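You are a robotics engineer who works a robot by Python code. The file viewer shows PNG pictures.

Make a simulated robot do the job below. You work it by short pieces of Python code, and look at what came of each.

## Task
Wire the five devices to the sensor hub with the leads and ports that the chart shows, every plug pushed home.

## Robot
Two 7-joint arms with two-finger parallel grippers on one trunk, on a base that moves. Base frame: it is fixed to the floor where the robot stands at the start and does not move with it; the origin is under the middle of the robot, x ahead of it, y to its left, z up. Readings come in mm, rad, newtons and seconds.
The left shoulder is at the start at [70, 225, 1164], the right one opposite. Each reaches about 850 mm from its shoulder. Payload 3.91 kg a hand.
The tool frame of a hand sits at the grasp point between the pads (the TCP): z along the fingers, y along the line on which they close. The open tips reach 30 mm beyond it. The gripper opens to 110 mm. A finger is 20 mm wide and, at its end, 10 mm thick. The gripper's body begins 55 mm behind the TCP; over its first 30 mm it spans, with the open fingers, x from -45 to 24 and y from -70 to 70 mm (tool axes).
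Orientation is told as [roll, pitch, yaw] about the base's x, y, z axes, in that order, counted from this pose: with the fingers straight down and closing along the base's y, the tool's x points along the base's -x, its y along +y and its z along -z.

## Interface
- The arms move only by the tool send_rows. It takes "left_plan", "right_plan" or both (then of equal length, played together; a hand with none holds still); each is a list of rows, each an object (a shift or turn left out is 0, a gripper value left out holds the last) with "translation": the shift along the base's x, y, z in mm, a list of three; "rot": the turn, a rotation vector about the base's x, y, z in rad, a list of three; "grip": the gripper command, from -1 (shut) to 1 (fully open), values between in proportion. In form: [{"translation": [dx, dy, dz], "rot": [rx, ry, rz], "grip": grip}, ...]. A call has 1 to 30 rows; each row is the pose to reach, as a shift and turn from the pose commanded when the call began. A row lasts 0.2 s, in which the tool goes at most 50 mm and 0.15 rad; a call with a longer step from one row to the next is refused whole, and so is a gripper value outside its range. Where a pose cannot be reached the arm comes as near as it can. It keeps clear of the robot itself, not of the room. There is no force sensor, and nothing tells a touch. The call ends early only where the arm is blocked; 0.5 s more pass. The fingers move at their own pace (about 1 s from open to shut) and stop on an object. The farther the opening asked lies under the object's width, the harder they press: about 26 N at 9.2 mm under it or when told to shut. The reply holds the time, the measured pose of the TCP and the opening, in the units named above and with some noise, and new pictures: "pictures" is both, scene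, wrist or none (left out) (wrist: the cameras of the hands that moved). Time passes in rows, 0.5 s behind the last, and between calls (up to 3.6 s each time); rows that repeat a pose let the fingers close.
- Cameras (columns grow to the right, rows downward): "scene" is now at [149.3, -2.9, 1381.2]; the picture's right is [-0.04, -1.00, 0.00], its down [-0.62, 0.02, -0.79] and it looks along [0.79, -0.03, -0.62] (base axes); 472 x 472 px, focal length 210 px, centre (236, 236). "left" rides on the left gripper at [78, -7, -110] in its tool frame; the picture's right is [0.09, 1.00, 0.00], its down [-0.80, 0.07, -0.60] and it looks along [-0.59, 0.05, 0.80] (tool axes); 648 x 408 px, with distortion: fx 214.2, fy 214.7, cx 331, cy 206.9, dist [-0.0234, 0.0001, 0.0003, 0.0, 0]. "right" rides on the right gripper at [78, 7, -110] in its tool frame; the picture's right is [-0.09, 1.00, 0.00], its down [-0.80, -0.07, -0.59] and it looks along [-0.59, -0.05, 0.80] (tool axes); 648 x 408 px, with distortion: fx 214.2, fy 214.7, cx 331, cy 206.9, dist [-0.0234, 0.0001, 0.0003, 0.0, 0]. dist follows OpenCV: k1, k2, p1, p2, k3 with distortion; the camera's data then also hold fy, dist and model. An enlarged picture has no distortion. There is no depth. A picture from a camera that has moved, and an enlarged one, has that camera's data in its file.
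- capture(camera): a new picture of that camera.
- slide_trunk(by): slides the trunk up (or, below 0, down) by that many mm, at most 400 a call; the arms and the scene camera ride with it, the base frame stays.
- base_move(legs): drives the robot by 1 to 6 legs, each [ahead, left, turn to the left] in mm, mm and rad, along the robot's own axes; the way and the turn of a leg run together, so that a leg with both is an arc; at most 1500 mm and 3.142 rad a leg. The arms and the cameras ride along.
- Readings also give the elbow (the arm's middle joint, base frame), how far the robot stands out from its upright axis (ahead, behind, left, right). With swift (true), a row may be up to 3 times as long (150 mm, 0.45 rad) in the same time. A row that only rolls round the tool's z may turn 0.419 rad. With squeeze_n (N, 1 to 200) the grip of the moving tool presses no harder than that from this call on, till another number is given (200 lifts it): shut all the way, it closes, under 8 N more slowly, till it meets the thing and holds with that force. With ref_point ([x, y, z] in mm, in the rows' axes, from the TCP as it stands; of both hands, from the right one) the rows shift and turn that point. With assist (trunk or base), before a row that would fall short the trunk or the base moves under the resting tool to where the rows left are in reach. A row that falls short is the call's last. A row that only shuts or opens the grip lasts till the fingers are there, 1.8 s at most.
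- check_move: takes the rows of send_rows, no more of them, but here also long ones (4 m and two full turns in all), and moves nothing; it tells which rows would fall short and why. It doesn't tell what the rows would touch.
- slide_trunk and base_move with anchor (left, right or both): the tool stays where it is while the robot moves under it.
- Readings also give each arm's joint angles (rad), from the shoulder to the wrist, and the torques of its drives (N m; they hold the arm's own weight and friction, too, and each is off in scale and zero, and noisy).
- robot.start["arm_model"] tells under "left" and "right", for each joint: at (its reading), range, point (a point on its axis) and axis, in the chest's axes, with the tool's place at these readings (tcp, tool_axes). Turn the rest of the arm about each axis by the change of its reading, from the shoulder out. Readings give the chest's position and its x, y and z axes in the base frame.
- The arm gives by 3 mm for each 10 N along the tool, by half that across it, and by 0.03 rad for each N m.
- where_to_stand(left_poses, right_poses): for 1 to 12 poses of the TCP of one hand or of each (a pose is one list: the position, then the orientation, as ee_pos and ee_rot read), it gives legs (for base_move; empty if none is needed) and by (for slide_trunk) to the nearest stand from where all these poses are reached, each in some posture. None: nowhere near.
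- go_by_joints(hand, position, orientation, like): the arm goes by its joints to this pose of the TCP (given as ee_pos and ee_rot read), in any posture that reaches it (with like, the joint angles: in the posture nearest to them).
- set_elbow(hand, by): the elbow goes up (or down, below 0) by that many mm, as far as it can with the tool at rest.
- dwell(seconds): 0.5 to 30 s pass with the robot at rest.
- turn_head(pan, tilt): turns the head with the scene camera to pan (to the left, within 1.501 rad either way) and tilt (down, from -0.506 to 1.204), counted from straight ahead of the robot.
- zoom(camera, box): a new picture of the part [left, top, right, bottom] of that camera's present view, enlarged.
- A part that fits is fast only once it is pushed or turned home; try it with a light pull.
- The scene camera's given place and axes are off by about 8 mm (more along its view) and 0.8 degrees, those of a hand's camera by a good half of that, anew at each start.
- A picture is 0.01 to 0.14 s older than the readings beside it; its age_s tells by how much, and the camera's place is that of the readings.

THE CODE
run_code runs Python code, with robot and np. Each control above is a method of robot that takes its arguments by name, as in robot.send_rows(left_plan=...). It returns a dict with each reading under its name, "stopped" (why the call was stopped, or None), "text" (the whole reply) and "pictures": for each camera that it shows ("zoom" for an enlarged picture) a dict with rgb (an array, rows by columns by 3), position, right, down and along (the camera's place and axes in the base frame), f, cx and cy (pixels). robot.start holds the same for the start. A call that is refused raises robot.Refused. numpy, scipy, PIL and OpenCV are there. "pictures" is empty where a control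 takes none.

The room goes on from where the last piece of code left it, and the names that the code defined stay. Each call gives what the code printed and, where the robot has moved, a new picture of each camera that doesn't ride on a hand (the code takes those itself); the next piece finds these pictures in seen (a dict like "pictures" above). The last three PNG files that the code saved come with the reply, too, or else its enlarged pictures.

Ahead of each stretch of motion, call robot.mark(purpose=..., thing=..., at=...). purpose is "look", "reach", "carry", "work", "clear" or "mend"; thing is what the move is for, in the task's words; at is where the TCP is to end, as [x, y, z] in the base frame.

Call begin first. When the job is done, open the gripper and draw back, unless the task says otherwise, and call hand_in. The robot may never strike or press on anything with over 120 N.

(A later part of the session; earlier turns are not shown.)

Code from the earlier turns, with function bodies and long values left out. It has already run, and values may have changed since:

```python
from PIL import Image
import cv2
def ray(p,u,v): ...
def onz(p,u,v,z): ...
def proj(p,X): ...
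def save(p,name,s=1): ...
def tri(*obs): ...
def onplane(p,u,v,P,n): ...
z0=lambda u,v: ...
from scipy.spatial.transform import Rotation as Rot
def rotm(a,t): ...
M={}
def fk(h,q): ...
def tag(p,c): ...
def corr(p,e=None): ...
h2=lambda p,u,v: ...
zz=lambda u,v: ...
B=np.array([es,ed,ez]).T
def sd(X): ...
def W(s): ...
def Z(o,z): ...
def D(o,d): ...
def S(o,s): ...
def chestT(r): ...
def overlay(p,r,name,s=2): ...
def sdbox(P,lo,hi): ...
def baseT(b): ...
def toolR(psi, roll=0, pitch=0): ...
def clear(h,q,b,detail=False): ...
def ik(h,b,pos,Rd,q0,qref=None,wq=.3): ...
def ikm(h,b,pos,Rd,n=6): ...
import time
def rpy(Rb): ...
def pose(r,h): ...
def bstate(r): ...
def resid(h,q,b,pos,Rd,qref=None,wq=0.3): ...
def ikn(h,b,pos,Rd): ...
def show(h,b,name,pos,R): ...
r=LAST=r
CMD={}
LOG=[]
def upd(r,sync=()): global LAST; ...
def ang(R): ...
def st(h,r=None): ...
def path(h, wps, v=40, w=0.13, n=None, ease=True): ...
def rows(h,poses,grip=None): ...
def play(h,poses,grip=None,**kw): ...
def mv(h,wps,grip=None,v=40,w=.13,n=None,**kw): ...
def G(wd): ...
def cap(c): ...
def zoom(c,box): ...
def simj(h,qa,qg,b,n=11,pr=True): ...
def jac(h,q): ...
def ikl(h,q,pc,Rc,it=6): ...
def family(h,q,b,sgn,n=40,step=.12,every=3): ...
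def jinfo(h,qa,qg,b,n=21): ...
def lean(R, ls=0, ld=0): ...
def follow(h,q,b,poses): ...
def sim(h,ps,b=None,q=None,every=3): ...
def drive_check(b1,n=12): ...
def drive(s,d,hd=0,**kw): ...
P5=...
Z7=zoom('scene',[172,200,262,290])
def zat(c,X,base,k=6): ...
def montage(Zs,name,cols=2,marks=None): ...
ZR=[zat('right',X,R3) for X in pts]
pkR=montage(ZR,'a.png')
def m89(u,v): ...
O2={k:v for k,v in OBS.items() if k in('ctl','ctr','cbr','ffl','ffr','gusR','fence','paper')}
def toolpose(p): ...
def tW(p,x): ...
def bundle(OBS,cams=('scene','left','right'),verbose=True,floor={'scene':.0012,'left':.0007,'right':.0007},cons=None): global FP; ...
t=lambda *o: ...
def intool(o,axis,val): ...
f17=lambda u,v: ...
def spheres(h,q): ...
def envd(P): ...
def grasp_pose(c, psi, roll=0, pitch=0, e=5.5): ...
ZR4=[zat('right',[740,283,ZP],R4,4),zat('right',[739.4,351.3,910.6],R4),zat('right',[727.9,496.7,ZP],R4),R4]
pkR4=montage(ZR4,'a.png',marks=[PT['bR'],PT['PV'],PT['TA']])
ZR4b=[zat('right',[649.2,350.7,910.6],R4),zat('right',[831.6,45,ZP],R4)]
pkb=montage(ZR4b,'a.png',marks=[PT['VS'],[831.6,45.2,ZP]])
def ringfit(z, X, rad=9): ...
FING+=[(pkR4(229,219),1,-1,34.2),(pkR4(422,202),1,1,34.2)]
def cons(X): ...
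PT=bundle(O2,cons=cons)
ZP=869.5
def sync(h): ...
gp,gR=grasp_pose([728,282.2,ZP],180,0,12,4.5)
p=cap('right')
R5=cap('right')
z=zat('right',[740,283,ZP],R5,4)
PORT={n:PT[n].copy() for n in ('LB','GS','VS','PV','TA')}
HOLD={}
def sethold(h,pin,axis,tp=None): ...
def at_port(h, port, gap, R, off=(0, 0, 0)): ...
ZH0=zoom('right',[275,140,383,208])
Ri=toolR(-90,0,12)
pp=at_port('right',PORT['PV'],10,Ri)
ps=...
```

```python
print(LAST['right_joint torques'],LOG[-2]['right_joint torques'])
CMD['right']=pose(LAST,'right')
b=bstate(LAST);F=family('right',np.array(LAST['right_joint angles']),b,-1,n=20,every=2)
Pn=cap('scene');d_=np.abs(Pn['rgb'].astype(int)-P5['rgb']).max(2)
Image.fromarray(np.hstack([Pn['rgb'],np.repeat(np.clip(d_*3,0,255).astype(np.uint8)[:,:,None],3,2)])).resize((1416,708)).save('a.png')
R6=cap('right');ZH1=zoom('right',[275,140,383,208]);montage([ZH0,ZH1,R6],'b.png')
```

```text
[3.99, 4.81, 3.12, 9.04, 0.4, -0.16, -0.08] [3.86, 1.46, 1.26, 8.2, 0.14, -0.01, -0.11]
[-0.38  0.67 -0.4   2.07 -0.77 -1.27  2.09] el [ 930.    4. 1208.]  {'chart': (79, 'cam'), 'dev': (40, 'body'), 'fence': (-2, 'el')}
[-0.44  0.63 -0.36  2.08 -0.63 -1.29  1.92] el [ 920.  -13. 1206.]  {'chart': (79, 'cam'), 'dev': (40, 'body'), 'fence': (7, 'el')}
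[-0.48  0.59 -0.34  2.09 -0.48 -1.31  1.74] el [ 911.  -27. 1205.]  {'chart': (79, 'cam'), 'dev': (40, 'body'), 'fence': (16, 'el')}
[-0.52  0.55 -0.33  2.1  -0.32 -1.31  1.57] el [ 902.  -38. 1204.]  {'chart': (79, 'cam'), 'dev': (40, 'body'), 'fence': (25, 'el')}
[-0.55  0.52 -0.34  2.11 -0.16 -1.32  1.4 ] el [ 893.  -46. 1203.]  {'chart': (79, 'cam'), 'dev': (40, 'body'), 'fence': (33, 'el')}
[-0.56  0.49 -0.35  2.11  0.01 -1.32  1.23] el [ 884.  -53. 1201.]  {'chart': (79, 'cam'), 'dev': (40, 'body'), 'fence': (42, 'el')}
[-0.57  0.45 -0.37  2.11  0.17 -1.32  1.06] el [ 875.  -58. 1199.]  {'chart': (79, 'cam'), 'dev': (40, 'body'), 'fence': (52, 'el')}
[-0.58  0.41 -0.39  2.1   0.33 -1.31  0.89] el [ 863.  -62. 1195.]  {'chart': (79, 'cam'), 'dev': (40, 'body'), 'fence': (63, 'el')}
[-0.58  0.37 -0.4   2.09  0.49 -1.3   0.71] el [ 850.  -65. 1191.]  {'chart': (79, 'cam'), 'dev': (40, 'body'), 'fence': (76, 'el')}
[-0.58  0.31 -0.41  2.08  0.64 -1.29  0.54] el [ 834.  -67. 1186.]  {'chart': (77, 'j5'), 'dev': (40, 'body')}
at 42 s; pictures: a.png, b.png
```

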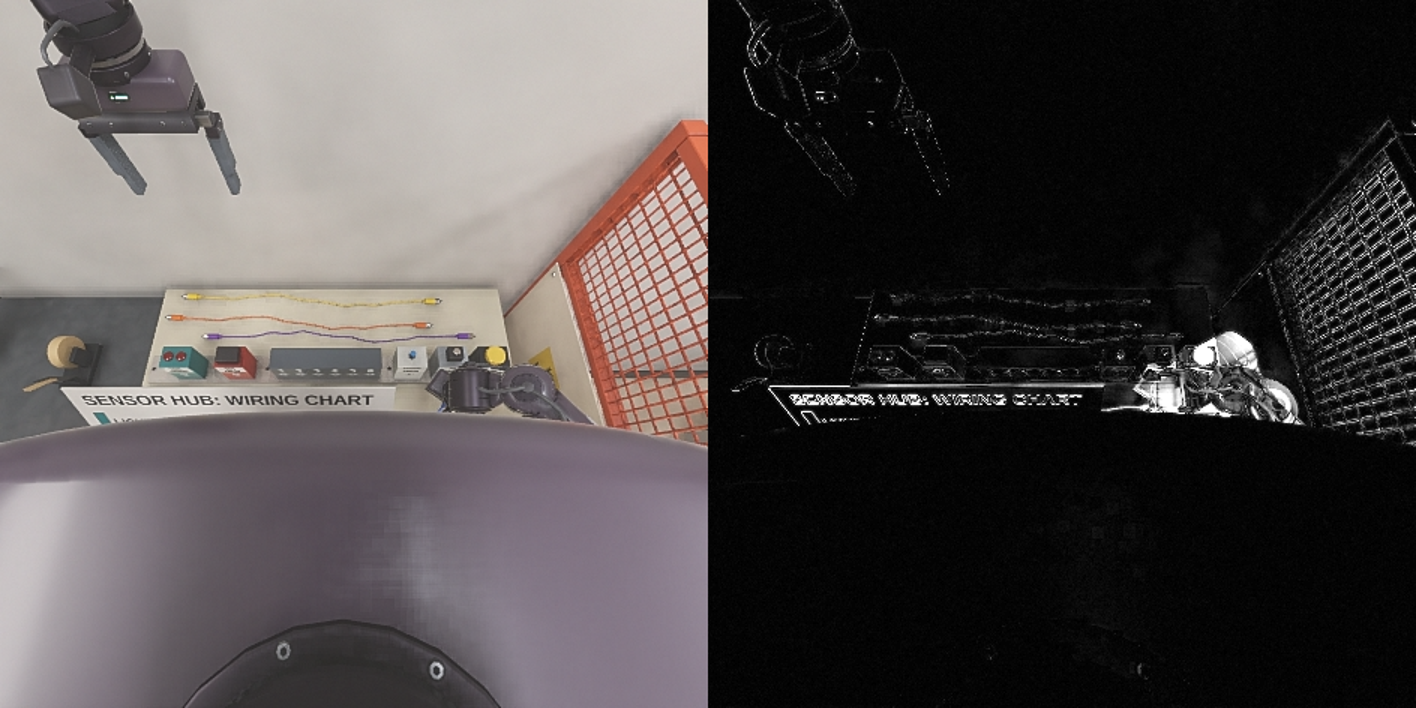

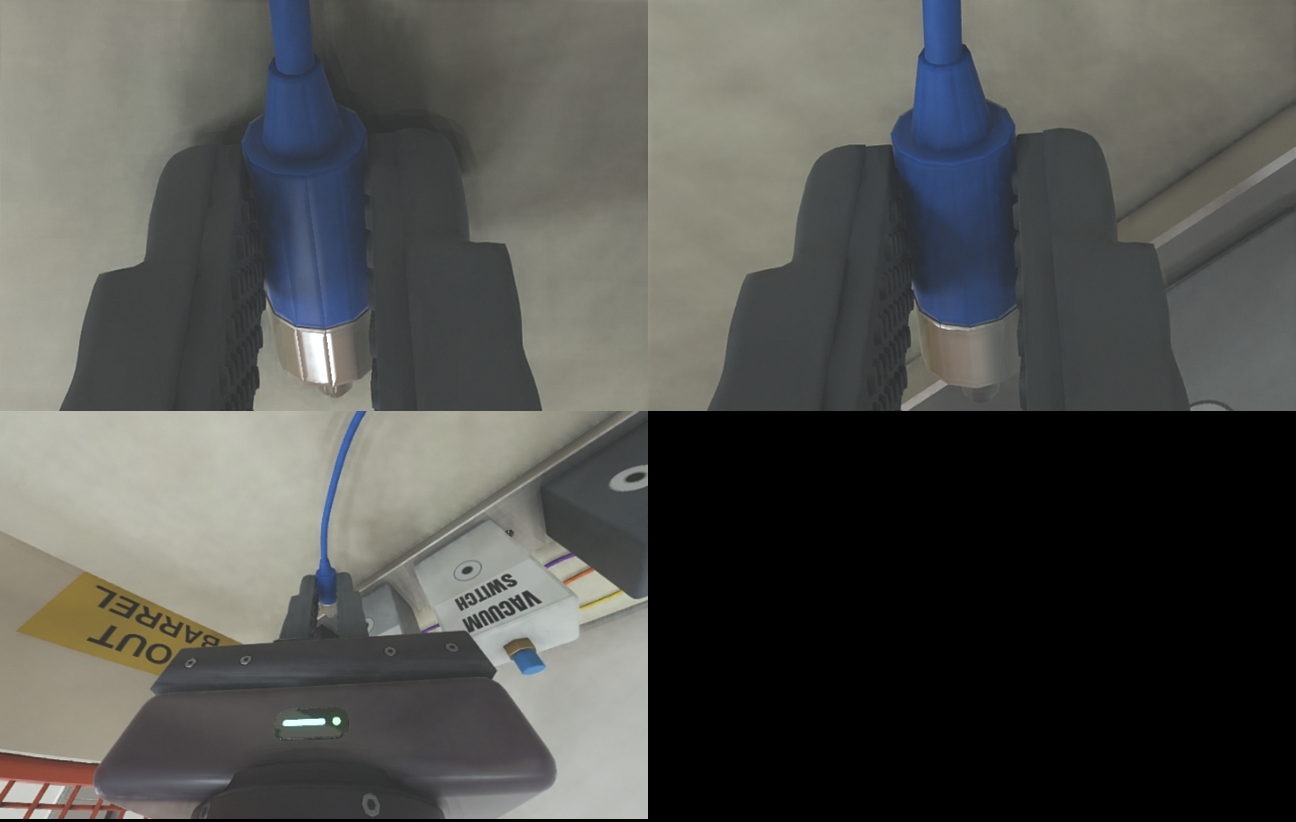

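```python
NEED=dict(chart=18,gus=4,dev=3,bench=10,fence=35,wall=4)
def gate(h,ps,need=None,pr=True,b=None,q=None):
    nd=dict(NEED);nd.update(need or {})
    b=bstate(LAST) if b is None else b; q=np.array(LAST[h+'_joint angles']) if q is None else q
    Q=follow(h,q,b,ps);mn={}
    for q_ in Q:
        for k,v in clear(h,q_,b,True).items():
            if k not in mn or v[0]<mn[k][0]: mn[k]=v
    Q=np.array(Q);lim=np.minimum(Q-M[h]['rng'][:,0],M[h]['rng'][:,1]-Q).min(0)
    ok=all(mn[k][0]>=nd[k] for k in mn) and lim.min()>-0.0
    if pr: print('gate',h,len(ps),'OK' if ok else 'NO',{k:v for k,v in mn.items() if v[0]<nd[k]+40},'qend',Q[-1],'limit j%d %.2f'%(lim.argmin()+1,lim.min()))
    return ok,Q,mn
def safe(h,ps,grip=None,need=None,**kw):
    ok,Q,mn=gate(h,ps,need)
    if not ok: raise RuntimeError('gate refused')
    r=play(h,ps,grip,**kw);print(' dq',np.array(r[h+'_joint angles'])-Q[-1]);return r
F=family('right',np.array(LAST['right_joint angles']),b,-1,n=30,every=0)
ps=path('right',[([737,292,938],toolR(255,0,12)),pp],v=25,w=.125)
Rb,tb=baseT(b)
for i in (8,12,16,20,24,28):
    print(i,(Rb@fk('right',F[i])[0][3]+tb).round(),F[i]);gate('right',ps,q=F[i])
```

```text
8 [ 893.  -46. 1203.] [-0.55  0.52 -0.34  2.11 -0.16 -1.32  1.4 ]
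gate right 8 OK {'dev': (30, 'body'), 'fence': (37, 'el')} qend [-0.53  0.46 -0.13  2.07 -0.65 -1.17  1.03] limit j4 0.41
12 [ 875.  -58. 1199.] [-0.57  0.45 -0.37  2.11  0.17 -1.32  1.06]
gate right 8 OK {'dev': (30, 'body'), 'fence': (54, 'el')} qend [-0.61  0.27 -0.07  2.08 -0.4  -1.22  0.62] limit j4 0.40
16 [ 850.  -65. 1191.] [-0.58  0.37 -0.4   2.09  0.49 -1.3   0.71]
gate right 8 OK {'dev': (30, 'body')} qend [-0.64  0.13 -0.06  2.09 -0.13 -1.23  0.26] limit j4 0.40
20 [ 814.  -69. 1182.] [-0.57  0.24 -0.41  2.07  0.78 -1.27  0.36]
gate right 8 OK {'dev': (30, 'body')} qend [-0.65  0.02 -0.06  2.09  0.11 -1.23 -0.05] limit j4 0.41
24 [ 758.  -72. 1176.] [-0.57  0.05 -0.35  2.05  0.99 -1.2  -0.01]
gate right 8 OK {'chart': (43, 'j5'), 'dev': (30, 'body')} qend [-0.64 -0.08 -0.07  2.09  0.31 -1.22 -0.32] limit j2 0.32
28 [ 679.  -69. 1184.] [-0.58 -0.22 -0.21  2.04  1.06 -1.08 -0.35]
gate right 8 OK {'chart': (29, 'j5'), 'dev': (30, 'body')} qend [-0.62 -0.2  -0.05  2.08  0.5  -1.2  -0.58] limit j2 0.19
at 42 s; pictures: none, as the robot has not moved
```

```python
robot.mark(purpose='mend',thing='right elbow away from the fence',at=LAST['right_ee_pos'])
upd(robot.set_elbow(hand='right',by=-25));st('right')
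robot.mark(purpose='carry',thing='blue lead to the pin valve',at=list(W(pp[0])))
sync('right')
ps=path('right',[([737,292,938],toolR(255,0,12)),pp],v=25,w=.125)
safe('right',ps,need=dict(fence=50));st('right')
R7=cap('right');print(toolpose(R7)[0]-pp[0],ang(toolpose(R7)[1]))
ZH1=zoom('right',[275,140,383,208]);ZH2=zoom('right',[275,168,383,236])
pkH=montage([ZH0,ZH1,ZH2,R7],'a.png',marks=[PORT['PV'],pp[0]+Ri@HOLD['right'][0]])
```

```text
right tcp [731.4 288.7 936.3] psi/lean s/lean d [-128.2   -6.9   -9.6] w 13.7 q [-0.58  0.35 -0.41  2.09  0.54 -1.3   0.66] el [ 842.  -63. 1192.] b [ 524.7     5.69   -0.   1439.1 ] {'dev': (41, 'body')}
gate right 8 OK {'dev': (30, 'body'), 'fence': (85, 'el')} qend [-0.64  0.11 -0.06  2.09 -0.09 -1.23  0.21] limit j4 0.41
EXTRA ["right joints allow a turn about the tool's z of: [1.047, -5.061]"]
 dq [-0.01  0.01 -0.01  0.01 -0.01  0.01  0.01]
right tcp [737.8 303.6 935.7] psi/lean s/lean d [-89.9   0.  -11.9] w 13.8 q [-0.65  0.12 -0.07  2.1  -0.1  -1.23  0.22] el [ 781.  -89. 1190.] b [ 524.7     5.69   -0.   1439.1 ] {'dev': (33, 'body')}
[-2.3   1.38 -0.81] [-89.87   0.02 -11.85]
at 46 s; pictures: scene, a.png
```

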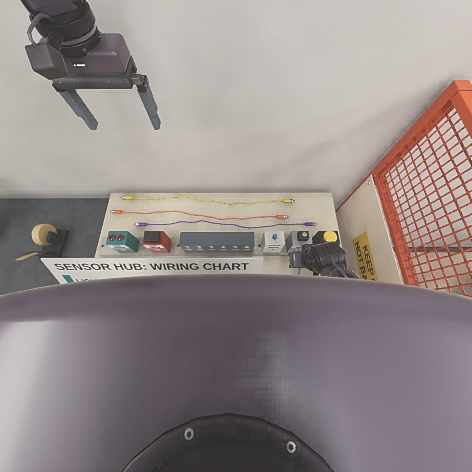

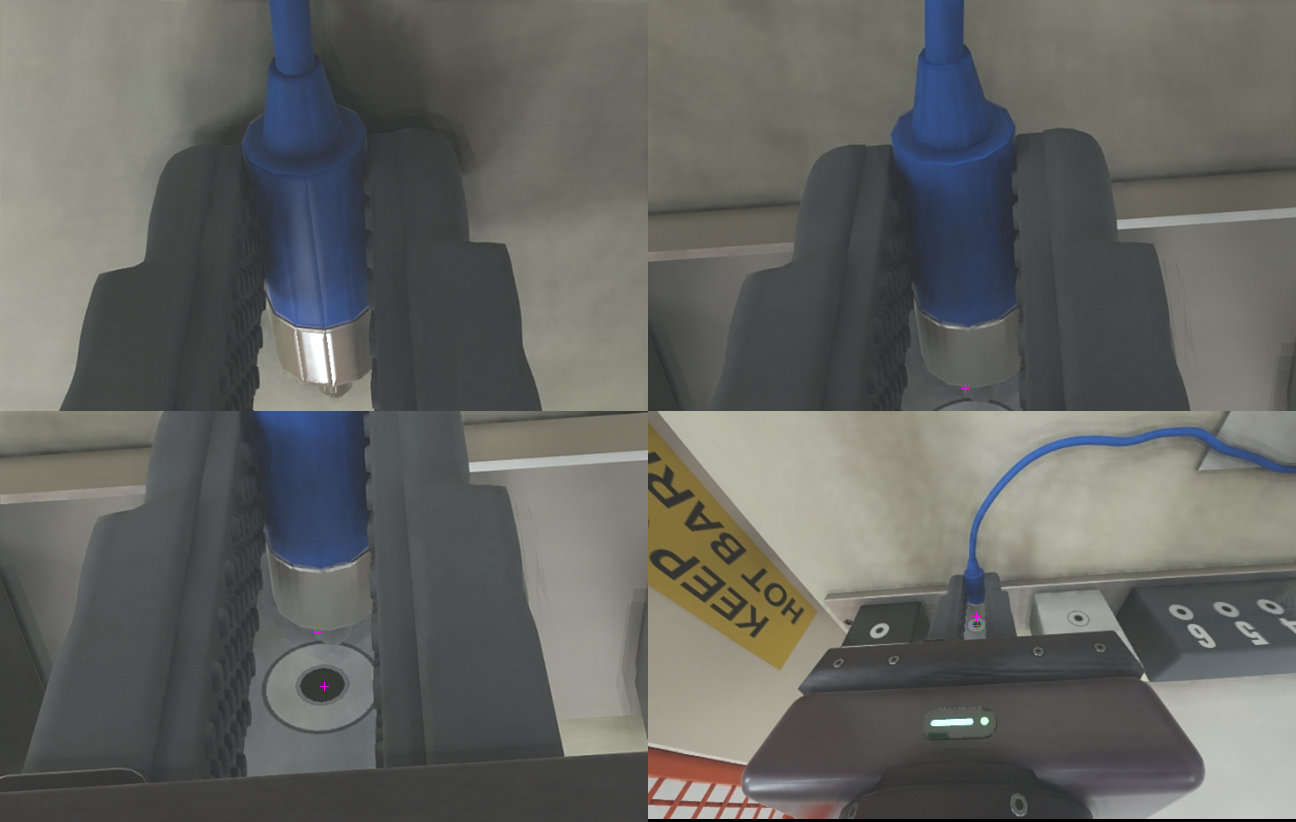

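```python
def enh(im,s=2):
    g=im.astype(np.float32);lo,hi=np.percentile(g,[0.5,99.5]);g=np.clip((g-lo)/(hi-lo),0,1)**.75*255
    return cv2.resize(g.astype(np.uint8),None,fx=s,fy=s,interpolation=cv2.INTER_CUBIC)
# plug model along its axis, 0 at the pin's ball centre
PLUG=dict(sh=-7.0,bd=-17.0,tl=-42.5,cn=-52.5,rb=7.4,rc=7.7,rp=2.2,r1=4.6,r2=2.8)
def frame(p0,ax):
    ax=ax/np.linalg.norm(ax);e1=np.cross(ax,[0,0,1.]);e1/=np.linalg.norm(e1);return p0,ax,e1,np.cross(ax,e1)
def toolcam(z):
    q=corr(z);t,R=toolpose(z);q=dict(q);q['position']=R.T@(sd(q['position'])-t)
    for k in('right','down','along'): q[k]=R.T@B.T@q[k]
    return q
def circ(fr,a,r,n=48):
    t=np.linspace(0,2*np.pi,n,endpoint=False)[:,None];return fr[0]+a*fr[1]+r*(np.cos(t)*fr[2]+np.sin(t)*fr[3])
def drawplug(z,hold,s=2,crop=(215,435)):
    q=toolcam(z);fr=frame(*hold);im=enh(z['rgb'][:,crop[0]:crop[1]],s).copy();P=PLUG
    for a,r in[(P['sh'],P['rc']),(P['bd'],P['rb']),(P['tl'],P['rb']),(P['tl'],P['r1']),(P['cn'],P['r2'])]:
        for u,v in proj(q,circ(fr,a,r)): cv2.circle(im,(int((u-crop[0]+.5)*s),int((v+.5)*s)),1,(255,0,255),-1)
    u,v=proj(q,hold[0]);rr=P['rp']*q['f']/((hold[0]-q['position'])@q['along'])
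    for t in np.linspace(0,6.28,20): cv2.circle(im,(int((u+rr*np.cos(t)-crop[0]+.5)*s),int((v+rr*np.sin(t)+.5)*s)),1,(0,255,0),-1)
    return im
Image.fromarray(np.hstack([drawplug(z,HOLD['right']) for z in (ZH0,ZH1,ZH2)])).save('a.png')
```

```text
at 46 s; pictures: a.png
```

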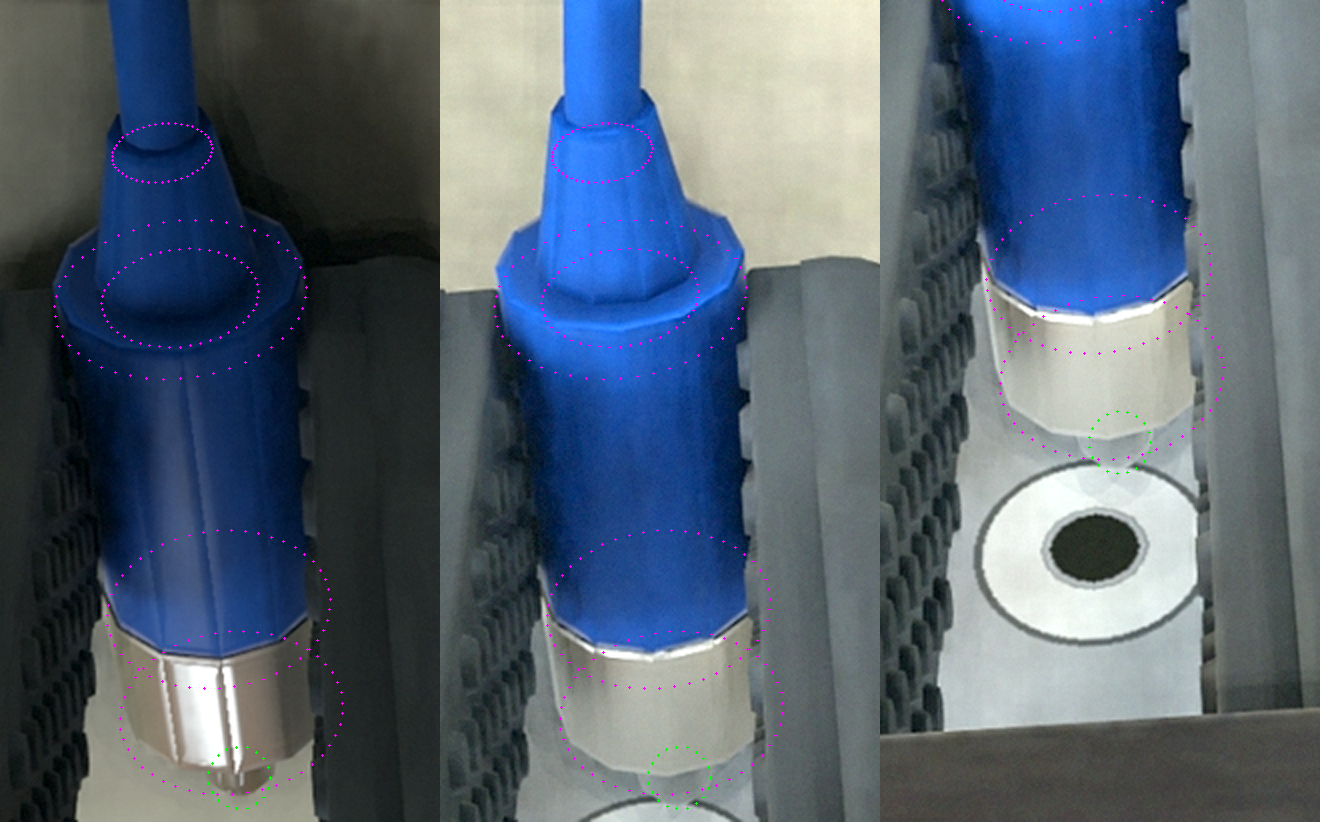

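```python
from scipy.optimize import minimize
def benchcam(z):
    q=dict(corr(z));q['position']=sd(q['position'])
    for k in('right','down','along'): q[k]=B.T@q[k]
    return q
HUE=dict(blue=110,green=65,orange=9,yellow=24,purple=136)
def cmask(rgb,col):
    hsv=cv2.cvtColor(cv2.GaussianBlur(rgb,(0,0),.7),cv2.COLOR_RGB2HSV).astype(np.float32)
    dh=np.abs((hsv[...,0]-HUE[col]+90)%180-90);s0={'yellow':95,'orange':95}.get(col,85)
    return np.clip((hsv[...,1]-s0)/50+.5,0,1)*(dh<(8 if col in('yellow','orange') else 20))*(hsv[...,2]>12)
def ring(fr,a,r,roll):
    t=(np.arange(12)*np.pi/6+roll)[:,None];return fr[0]+a*fr[1]+r*(np.cos(t)*fr[2]+np.sin(t)*fr[3])
def sil(q,fr,roll,P,box):
    x0,y0,x1,y1=box;S_=3;m=np.zeros(((y1-y0)*S_,(x1-x0)*S_),np.uint8)
    for (a,r),(a2,r2) in(((P['bd'],P['rb']),(P['tl'],P['rb'])),((P['tl'],P['r1']),(P['cn'],P['r2']))):
        uv=(proj(q,np.r_[ring(fr,a,r,roll),ring(fr,a2,r2,roll)])-[x0,y0]+.5)*S_-.5
        cv2.fillConvexPoly(m,cv2.convexHull(np.round(uv*16).astype(np.int32)),255,cv2.LINE_8,4)
    return cv2.resize(m,(x1-x0,y1-y0),interpolation=cv2.INTER_AREA).astype(np.float32)/255
def mkfr(p0,ax0,x):
    fr=frame(p0,ax0);ax=fr[1]+x[3]*fr[2]+x[4]*fr[3];ax/=np.linalg.norm(ax)
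    c=p0-30*fr[1]+x[0]*fr[1]+x[1]*fr[2]+x[2]*fr[3];return frame(c+30*ax,ax)
def fitplug(z,q,p0,ax0,col,sig=(2,2,1.5,.05,.07),held=False,dims=None,P=None):
    P=dict(P or PLUG);m=cmask(z['rgb'],col);H,Wd=m.shape;fr=frame(p0,ax0)
    uv=proj(q,np.r_[circ(fr,0,14),circ(fr,-58,14)]);box=[int(max(0,uv[:,0].min())),int(max(0,uv[:,1].min())),int(min(Wd,uv[:,0].max())),int(min(H,uv[:,1].max()))]
    mm=m[box[1]:box[3],box[0]:box[2]];yy,xx=np.mgrid[box[1]:box[3],box[0]:box[2]];sig=np.array(sig,float);dims=dims or []
    def weight(fr):
        a,c=proj(q,fr[0]+P['tl']*fr[1]),proj(q,fr[0]+P['bd']*fr[1]);e=proj(q,fr[0]+P['cn']*fr[1]);L=np.linalg.norm(c-a);u=(c-a)/L
        t=(xx-a[0])*u[0]+(yy-a[1])*u[1];n=np.abs((xx-a[0])*u[1]-(yy-a[1])*u[0]);r=P['rb']*q['f']/((fr[0]+P['tl']*fr[1]-q['position'])@q['along'])
        w=(t>(e-a)@u+.1*r)&(n<1.5*r)&(t<L+1.1*r)
        if held: w&=~((t>.1*r)&(n>.62*r))
        return w.astype(np.float32)
    best=None
    for roll0 in (0,.17,.35):
        x=np.r_[np.zeros(5),roll0,np.zeros(len(dims))]
        for blur in (7,3,1.2):
            w=weight(mkfr(p0,ax0,x[:5]));tm=cv2.GaussianBlur(mm*w,(0,0),blur)
            def f(x):
                PP=dict(P)
                for i,k in enumerate(dims): PP[k]=P[k]+x[6+i]
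                s=cv2.GaussianBlur(sil(q,mkfr(p0,ax0,x[:5]),x[5],PP,box)*w,(0,0),blur)
                return np.r_[(s-tm)[::2,::2].ravel()*np.sqrt(blur)*1.5,x[:5]/sig,(x[5]-roll0)/.5,x[6:]/1.]
            st_=np.r_[.15,.15,.15,.008,.008,.04,[.1]*len(dims)]
            for it in range(5):
                r0=f(x);J=np.stack([(f(x+np.eye(len(x))[i]*st_[i])-f(x-np.eye(len(x))[i]*st_[i]))/(2*st_[i]) for i in range(len(x))],1)
                dx=np.linalg.solve(J.T@J,-J.T@r0);x=x+dx
                if np.all(np.abs(dx)<st_*.1): break
        c=(f(x)**2).sum()
        if best is None or c<best[0]: best=(c,x,np.sqrt(np.diag(np.linalg.inv(J.T@J))))
    c,x,s=best;fr=mkfr(p0,ax0,x[:5]);return fr[0],fr[1],x,c,s
t0=time.time()
for z in (ZR[0],ZR4[0]):
    o=fitplug(z,benchcam(z),np.array([758.4,282.2,ZP]),np.array([1.,0,0]),'blue',sig=(2,2,.02,.05,.002),dims=['rb','tl','r1','r2']);print(o[0],o[1],o[2],o[3])
for z in (ZH0,ZH1):
    o=fitplug(z,toolcam(z),*HOLD['right'],'blue',held=True);print(o[0],o[1],o[2],o[3],o[4])
print(time.time()-t0)
Image.fromarray(np.hstack([(cmask(z['rgb'],'blue')[:,215:435]*255).astype(np.uint8) for z in (ZR[0],ZR4[0],ZH0,ZH1)])).save('a.png')
```

```text
[757.13 282.98 869.5 ] [ 1.   -0.01  0.  ] [-1.27 -1.1   0.    0.01 -0.   -0.24 -0.29  1.66  0.41 -0.12] 24.04493441682382
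[757.21 281.56 869.5 ] [ 1.   -0.01 -0.  ] [-1.19  0.26  0.    0.01  0.    0.29 -0.59  1.24  0.37 -0.15] 60.23845926147659
[-29.95  -0.52  38.88] [-0.95  0.    0.3 ] [ 1.82 -0.53 -4.    0.   -0.1   0.44] 850.7344760345288 [0.52 0.07 0.62 0.   0.01 0.03]
[-28.96  -0.66  35.89] [-0.97 -0.01  0.23] [ 0.1  -0.23 -3.39 -0.01 -0.02 -0.03] 223.40951171499646 [0.49 0.08 0.59 0.   0.02 0.03]
6.837956428527832
at 46 s; pictures: a.png
```

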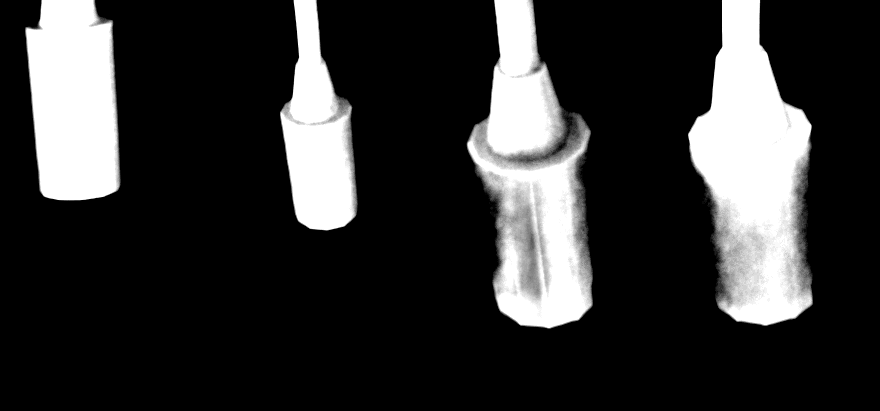

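```python
def cmask(rgb,col):
    hsv=cv2.cvtColor(cv2.GaussianBlur(rgb,(0,0),.7),cv2.COLOR_RGB2HSV).astype(np.float32)
    dh=np.abs((hsv[...,0]-HUE[col]+90)%180-90);s0={'yellow':85,'orange':75}.get(col,48)
    return np.clip((hsv[...,1]-s0)/24+.5,0,1)*(dh<(8 if col in('yellow','orange') else 20))*(hsv[...,2]>12)
PLUG.update(bd=-18,tl=-42.3,rb=7.3,r1=5,r2=2.8,cn=-52.3)
for z in (ZR[0],ZR4[0]):
    o=fitplug(z,benchcam(z),np.array([758.4,282.2,ZP]),np.array([1.,0,0]),'blue',sig=(2,2,.02,.05,.002),dims=['rb','tl','r1','r2']);print(o[0],o[1],o[2],o[3])
O=[]
for z in (ZH0,ZH1):
    o=fitplug(z,toolcam(z),*HOLD['right'],'blue',held=True);print(o[0],o[1],o[2],o[3],o[4]);O.append(o)
Image.fromarray(np.hstack([drawplug(ZH0,O[0][:2]),drawplug(ZH1,O[1][:2]),drawplug(ZH2,O[1][:2])])).save('a.png')
Image.fromarray(np.hstack([(cmask(z['rgb'],'blue')[:,215:435]*255).astype(np.uint8) for z in (ZR[0],ZR4[0],ZH0,ZH1)])).save('b.png')
```

```text
[758.18 283.05 869.5 ] [ 1.   -0.01  0.  ] [-0.22 -1.16  0.    0.01 -0.   -0.13  0.02 -0.17  0.12 -0.03] 5.299550416183989
[758.06 281.72 869.5 ] [ 1.   -0.01 -0.  ] [-0.34  0.09 -0.    0.01  0.    0.41 -0.08 -0.42  0.04  0.31] 6.200061915972013
[-28.46   0.08  31.14] [-0.98  0.    0.18] [-1.37 -0.02 -0.41  0.    0.03 -0.06] 13.589675257478396 [0.44 0.07 0.54 0.   0.02 0.04]
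[-28.17  -0.25  30.33] [-0.99 -0.01  0.15] [-1.78 -0.01 -0.68 -0.01  0.06 -0.  ] 5.276753673490921 [0.44 0.07 0.52 0.   0.02 0.04]
at 46 s; pictures: a.png, b.png
```

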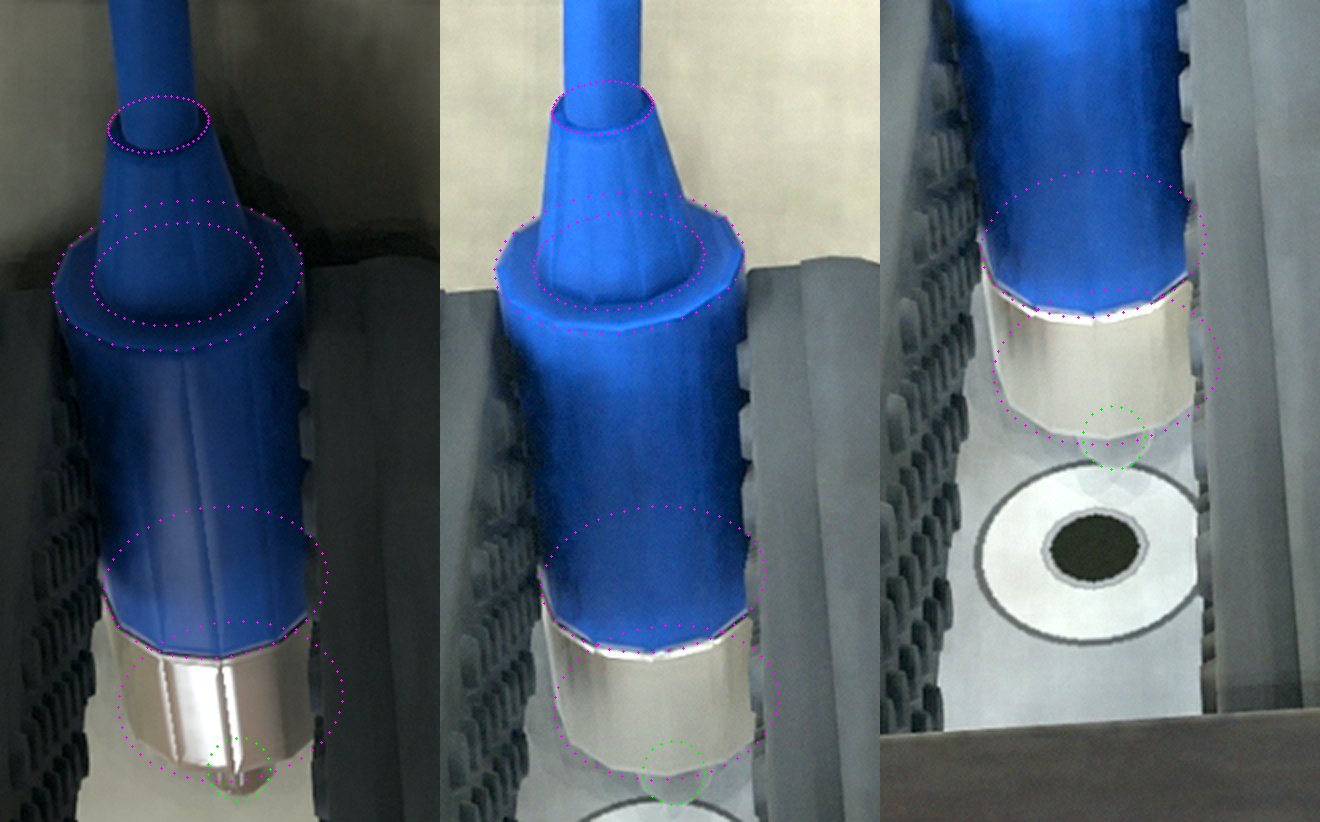

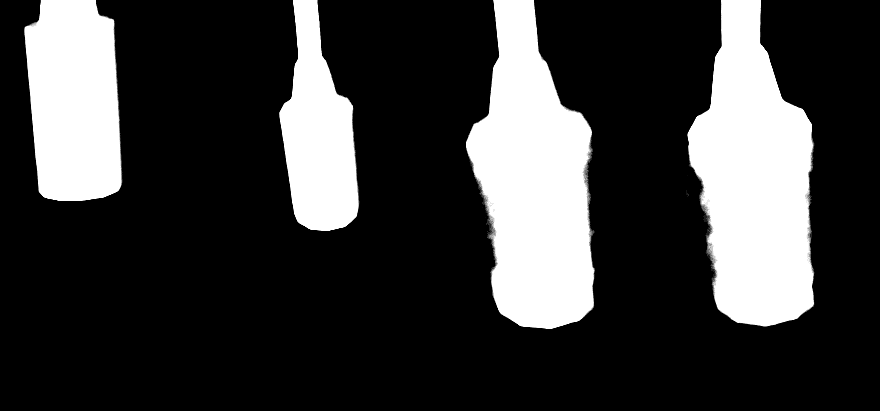

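```python
PLUG.update(rb=7.27,r1=5.07,r2=2.9,tl=-42.5,sh=-7.3,rc=7.5)
def holefit(z,X):
    # dark hole's centre near the predicted place
    q=benchcam(z);u,v=proj(q,X);sc=q['f']/((X-q['position'])@q['along']);g=cv2.GaussianBlur(cv2.cvtColor(z['rgb'],cv2.COLOR_RGB2GRAY).astype(np.float32),(0,0),.8)
    a=np.linspace(0,2*np.pi,60,endpoint=False)[:,None];U=np.c_[np.cos(a),0*a,np.sin(a)]
    def rv(c,r):
        uv=proj(q,c+r*U).astype(np.float32);return cv2.remap(g,uv[:,:1].copy(),uv[:,1:].copy(),cv2.INTER_LINEAR,borderMode=cv2.BORDER_REPLICATE).mean()
    sc_=lambda c: sum(rv(c,r) for r in(3.7,4.1,4.6,5.5))/4-sum(rv(c,r) for r in(1.,2.,2.5,2.9))/4
    c=max((X+[i,0,j] for i in np.arange(-6,6.1,.75) for j in np.arange(-6,6.1,.75)),key=sc_)
    c=max((c+[i,0,j] for i in np.arange(-.7,.71,.1) for j in np.arange(-.7,.71,.1)),key=sc_)
    return (z,*proj(q,c)),c,sc_(c)
def tmean(h,z):
    t,R=toolpose(z);t2,R2=pose(LAST,h);return (t+t2)/2,R
def portrel(h,o,X):
    # the port relative to the TCP, in bench axes: on the seen ray, at the range expected
    z,u,v=o;t,R=toolpose(z);oo,d=ray(benchcam(z),u,v);oo=oo-t;pr=X-tmean(h,z)[0];return oo+d*((pr-oo)@d),R
o,c,s_=holefit(ZH2,PORT['PV']);print(o[1:],c,s_)
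HOLD['right']=(np.array([-28.2,-.2,30.5]),np.array([-.986,0,.165]))
rel,R=portrel('right',o,PORT['PV']);print('port-pin',rel-R@HOLD['right'][0],'axis',R@HOLD['right'][1],'tool',tmean('right',ZH2)[0],'cmd',CMD['right'][0])
for n in ('TA','VS','H6','H5','H4'):
    z=zat('right',PORT[n],R7);oo,c,s_=holefit(z,PORT[n]);print(n,c,c-PORT[n],round(s_))
    if n in O2: O2[n].append(oo)
    else: O2[n]=[oo,h2(Z7,[181,301,421,541,662,783][int(n[1])-1],519.5)]
O2['PV'].append(o)
```

```text
(np.float64(321.5119966358414), np.float64(273.3116744505144)) [739.72 350.89 910.68] 67.443665
port-pin [ 2.58 12.73 -0.57] axis [-0.    1.    0.04] tool [737.4  304.   935.48] cmd [739.32 302.99 936.07]
TA [828.77 351.15 910.21] [ 0.    0.   -0.85] 86
VS [650.87 350.84 911.14] [0.95 0.   0.  ] 73
H6 [562.15 350.95 911.2 ] [2.15 0.   0.1 ] 91
H5 [522.55 351.12 911.2 ] [2.45 0.   0.1 ] 79
H4 [483.   351.29 911.2 ] [2.8 0.  0.1] 82
at 46 s; pictures: 100_zoom.png, 101_zoom.png, 102_zoom.png
```

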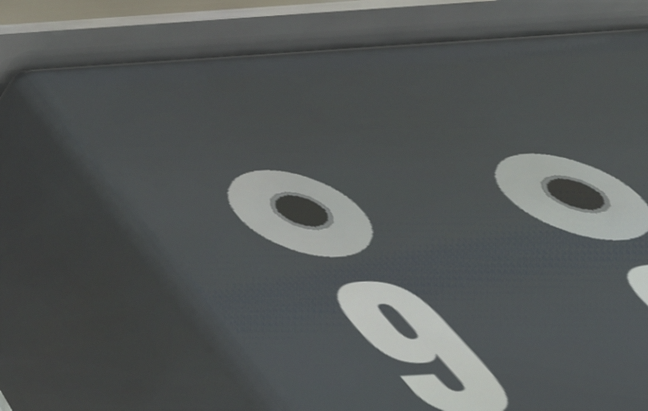

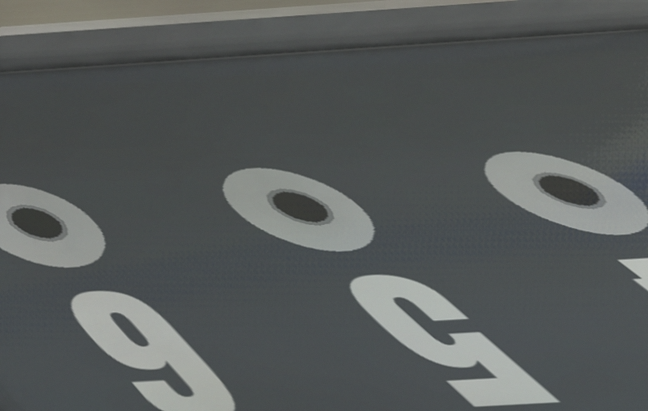

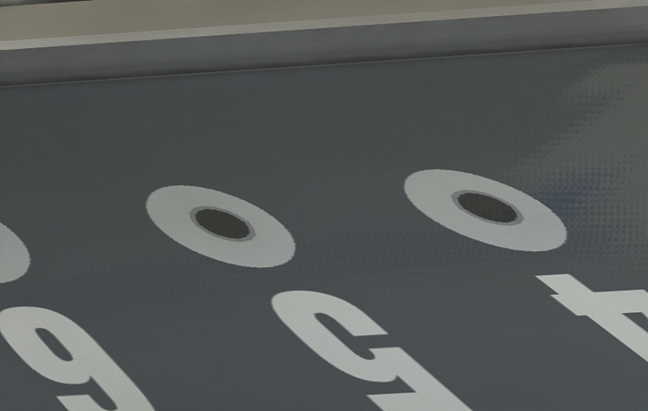

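```python
def level(R,ax):
    a=R@ax;a/=np.linalg.norm(a);v=np.cross(a,[0,1,0]);return Rot.from_rotvec(v/max(np.linalg.norm(v),1e-9)*np.arcsin(np.linalg.norm(v))).as_matrix()
def aim(h,rel,Ract,gap,lev=True):
    dR=level(Ract,HOLD[h][1]) if lev else np.eye(3)
    return CMD[h][0]+rel-[0,2.2+gap,0]-dR@Ract@HOLD[h][0],dR@CMD[h][1]
def look(h,port,col=None,name='a.png',refit=False):
    z2=zoom(h,[275,168,383,236] if h=='right' else [277,168,385,236]);z1=zoom(h,[275,140,383,208] if h=='right' else [277,140,385,208])
    if col:
        o=fitplug(z1,toolcam(z1),*HOLD[h],col,held=True);print('plug',o[0],o[1],'shift',o[2],round(o[3]))
        if refit: HOLD[h]=o[:2]
    oo,c,s_=holefit(z2,PORT[port]);rel,R=portrel(h,oo,PORT[port])
    print('hole',np.round(oo[1:],1),c-PORT[port],round(s_),'port-pin',rel-R@HOLD[h][0],'axis',R@HOLD[h][1],'tool-cmd',tmean(h,z2)[0]-CMD[h][0])
    a=drawplug(z2,HOLD[h]);cv2.drawMarker(a,(int((oo[1]-215+.5)*2),int((oo[2]+.5)*2)),(255,0,0),cv2.MARKER_CROSS,11,1)
    w=cap(h);Image.fromarray(np.hstack([drawplug(z1,HOLD[h]),a,np.vstack([w['rgb'],np.zeros((822-408,648,3),np.uint8)])])).save(name)
    return rel,R
rel=rel+[0,.3,-.2]
pa=aim('right',rel,R,3);print(pa[0],ang(pa[1]))
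safe('right',path('right',[pa],n=3))
rel,R=look('right','PV','blue')
```

```text
[741.83 311.83 936.67] [-90.13  -0.03  -9.65]
gate right 3 OK {'dev': (19, 'body')} qend [-0.59  0.08 -0.03  2.06 -0.13 -1.3   0.2 ] limit j4 0.43
EXTRA ["right joints allow a turn about the tool's z of: [1.396, -5.061]"]
 dq [-0.01  0.   -0.    0.01 -0.    0.01 -0.  ]
plug [-28.13  -0.23  30.98] [-0.99 -0.01  0.17] shift [ 0.01  0.21 -0.29 -0.01 -0.01  0.  ] 5
hole [335.3 244.7] [0.65 0.   0.45] 51 port-pin [-0.06  4.93  0.59] axis [-0.  1. -0.] tool-cmd [-2.03  1.07 -0.88]
at 48 s; pictures: scene, a.png
```

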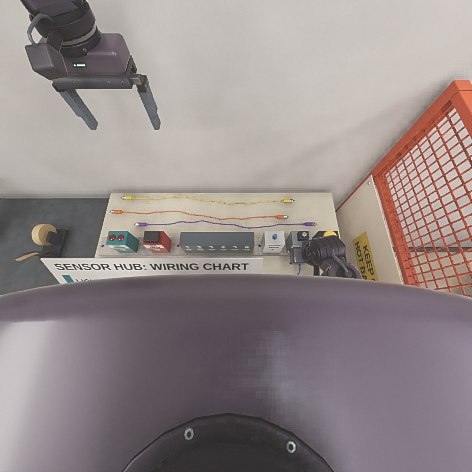

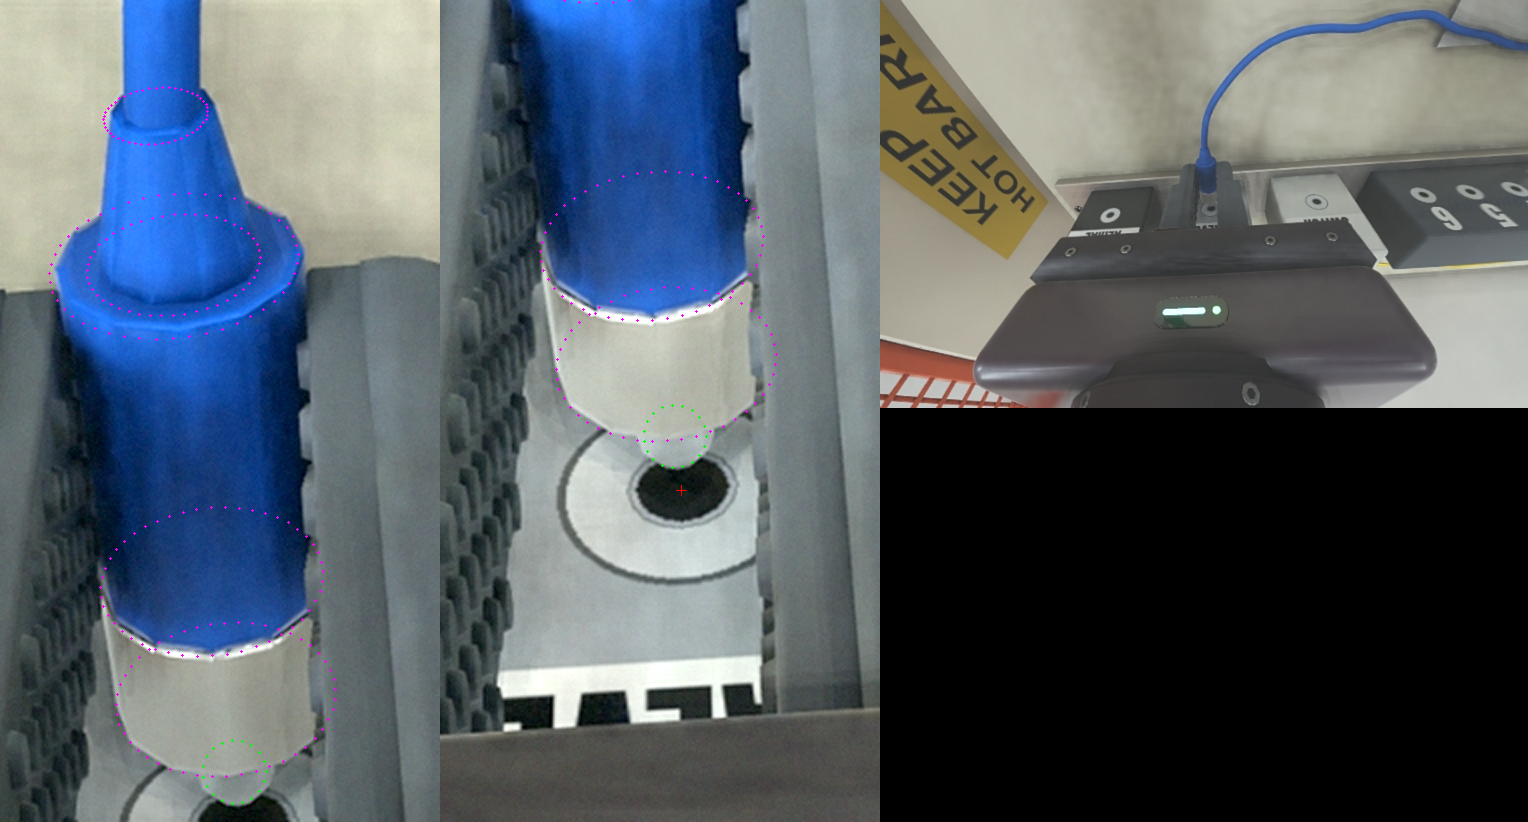

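```python
def force(h,r0,r1):
    q=np.array(r1[h+'_joint angles']);P,A,tcp,Rt,_=fk(h,q);Rb,tb=baseT(bstate(r1));pt=tcp+Rt@[0,0,25]
    J=np.cross(A,pt-P)/1000;dt=np.array(r1[h+'_joint torques'])-r0[h+'_joint torques'];w=np.array([1,1,1,1,2,2,2.])
    return Rb@np.linalg.lstsq(J*w[:,None],dt*w,rcond=None)[0]
r0=LAST;pa=aim('right',rel+[0,.1,-.2],R,3,False);pb=(pa[0]+[0,14.5,0],pa[1])
robot.mark(purpose='work',thing='push the blue plug into the pin valve',at=list(W(pb[0])))
safe('right',[(pa[0]+[0,t,0],pa[1]) for t in (2,4.5,7,9.5,12,14.5)])
print('force',force('right',r0,LAST),np.array(LAST['right_joint torques'])-r0['right_joint torques'])
rel2,R2_=look('right','PV','blue');st('right')
```

```text
gate right 6 OK {'dev': (8, 'body')} qend [-0.54  0.07 -0.03  2.03 -0.14 -1.33  0.2 ] limit j4 0.45
EXTRA ["right joints allow a turn about the tool's z of: [1.571, -5.061]"]
 dq [-0.02  0.   -0.    0.01 -0.   -0.   -0.  ]
force [-0.5   8.6  -2.59] [ 3.97  0.15 -0.24  1.19  0.22  1.68  0.05]
plug [-28.18  -0.12  30.21] [-0.99 -0.    0.15] shift [-0.06  0.22 -0.25 -0.    0.02  0.  ] 6
hole [292.2 222.8] [5.95 0.   6.7 ] 5 port-pin [ 5.24 -2.98  3.43] axis [ 0.    1.   -0.01] tool-cmd [-1.42 -2.28 -0.19]
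right tcp [740.7 323.7 936.4] psi/lean s/lean d [-90.   -0.1  -9. ] w 13.7 q [-0.55  0.07 -0.03  2.05 -0.14 -1.33  0.19] el [ 767.  -65. 1176.] b [ 524.7     5.55   -0.   1438.  ] {'dev': (12, 'body')}
at 49 s; pictures: scene, a.png
```

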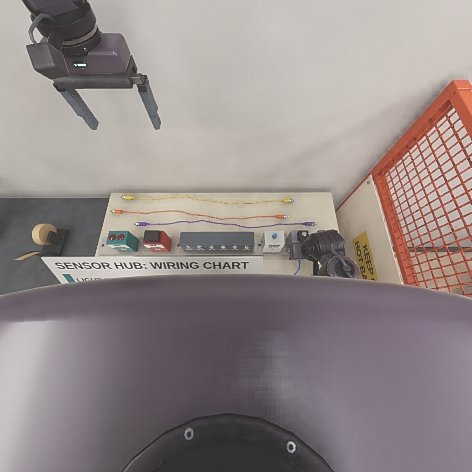

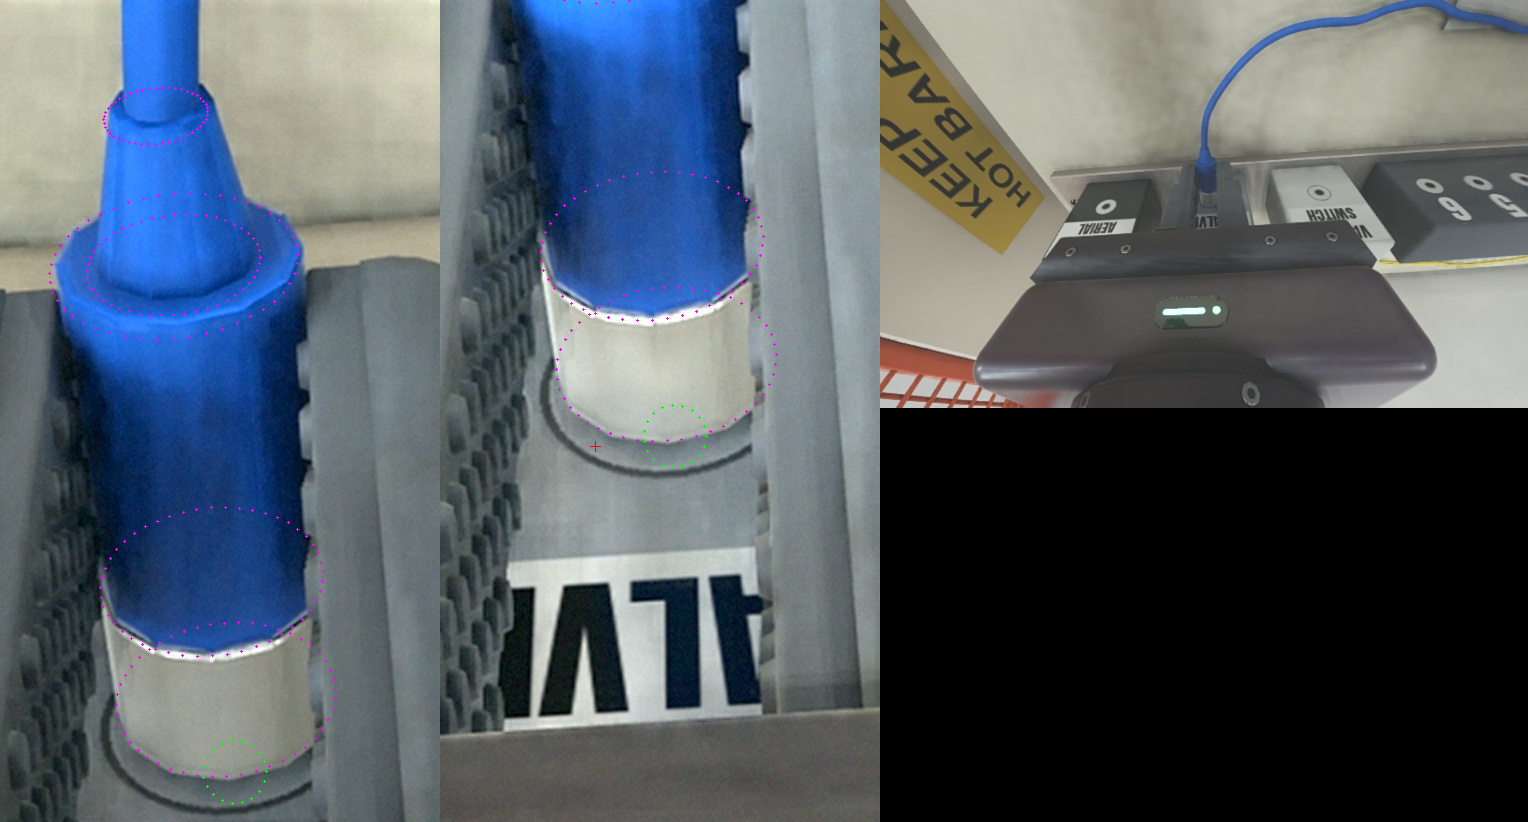

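```python
def darkring(z,X):
    q=benchcam(z);g=cv2.GaussianBlur(cv2.cvtColor(z['rgb'],cv2.COLOR_RGB2GRAY).astype(np.float32),(0,0),.6);a=np.linspace(.25*np.pi,.75*np.pi,30)[:,None];U=np.c_[np.cos(a),0*a,np.sin(a)];out=[]
    for r in np.arange(7,11,.2):
        uv=proj(q,X+r*U).astype(np.float32);out.append(cv2.remap(g,uv[:,:1].copy(),uv[:,1:].copy(),cv2.INTER_LINEAR).mean())
    return dict(zip(np.arange(7,11,.2).round(1),np.round(out)))
print({float(k):float(v) for k,v in darkring(ZH2,holefit(ZH2,PORT['PV'])[1]).items()})
def seatprof(h,z=None):
    # brightness along the top of the plug's face plane, outward from the collar, were the plug home
    z=z or zoom(h,[275,168,383,236] if h=='right' else [277,168,385,236]);q=toolcam(z);t,R=toolpose(z)
    g=cv2.GaussianBlur(cv2.cvtColor(z['rgb'],cv2.COLOR_RGB2GRAY).astype(np.float32),(0,0),.6);a=np.linspace(.33*np.pi,.67*np.pi,20)[:,None];U=np.c_[np.cos(a),0*a,np.sin(a)]@R
    c=HOLD[h][0]+PLUG['sh']*HOLD[h][1];rs=np.arange(6.4,13,.2);out=[]
    for r in rs:
        uv=proj(q,c+r*U).astype(np.float32);out.append(cv2.remap(g,uv[:,:1].copy(),uv[:,1:].copy(),cv2.INTER_LINEAR).mean())
    print(' '.join('%.1f:%d'%x for x in zip(rs,out)));return z
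za=seatprof('right')
safe('right',[(pb[0]+[0,t,0],pb[1]) for t in (1.5,3)])
print('force',force('right',r0,LAST));zb=seatprof('right');st('right')
Image.fromarray(np.hstack([enh(z['rgb'][100:330,215:435],3) for z in (za,zb)])).save('a.png')
```

```text
{7.0: 132.0, 7.2: 132.0, 7.4: 132.0, 7.6: 132.0, 7.8: 132.0, 8.0: 132.0, 8.2: 130.0, 8.4: 114.0, 8.6: 88.0, 8.8: 76.0, 9.0: 84.0, 9.2: 99.0, 9.4: 108.0, 9.6: 108.0, 9.8: 108.0, 10.0: 108.0, 10.2: 108.0, 10.4: 108.0, 10.6: 108.0, 10.8: 108.0}
6.4:99 6.6:98 6.8:97 7.0:96 7.2:96 7.4:94 7.6:86 7.8:76 8.0:72 8.2:73 8.4:75 8.6:77 8.8:78 9.0:80 9.2:81 9.4:82 9.6:83 9.8:83 10.0:80 10.2:71 10.4:64 10.6:64 10.8:70 11.0:77 11.2:81 11.4:82 11.6:83 11.8:83 12.0:83 12.2:83 12.4:83 12.6:83 12.8:84
gate right 2 OK {'dev': (6, 'body')} qend [-0.53  0.06 -0.03  2.03 -0.14 -1.33  0.19] limit j2 0.47
EXTRA ["right joints allow a turn about the tool's z of: [1.571, -5.061]"]
 dq [-0.02 -0.01  0.01  0.01 -0.01 -0.01 -0.01]
force [ 0.53 13.52 -4.82]
6.4:95 6.6:92 6.8:89 7.0:87 7.2:87 7.4:87 7.6:84 7.8:82 8.0:82 8.2:84 8.4:86 8.6:87 8.8:81 9.0:71 9.2:65 9.4:69 9.6:77 9.8:83 10.0:85 10.2:86 10.4:86 10.6:87 10.8:88 11.0:88 11.2:89 11.4:89 11.6:89 11.8:89 12.0:89 12.2:90 12.4:89 12.6:90 12.8:90
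right tcp [741.2 324.4 937.1] psi/lean s/lean d [-89.9   0.1  -8.7] w 13.7 q [-0.55  0.06 -0.02  2.04 -0.15 -1.34  0.19] el [ 762.  -62. 1173.] b [ 524.7     5.69   -0.   1438.9 ] {'dev': (10, 'body')}
at 50 s; pictures: scene, a.png
```

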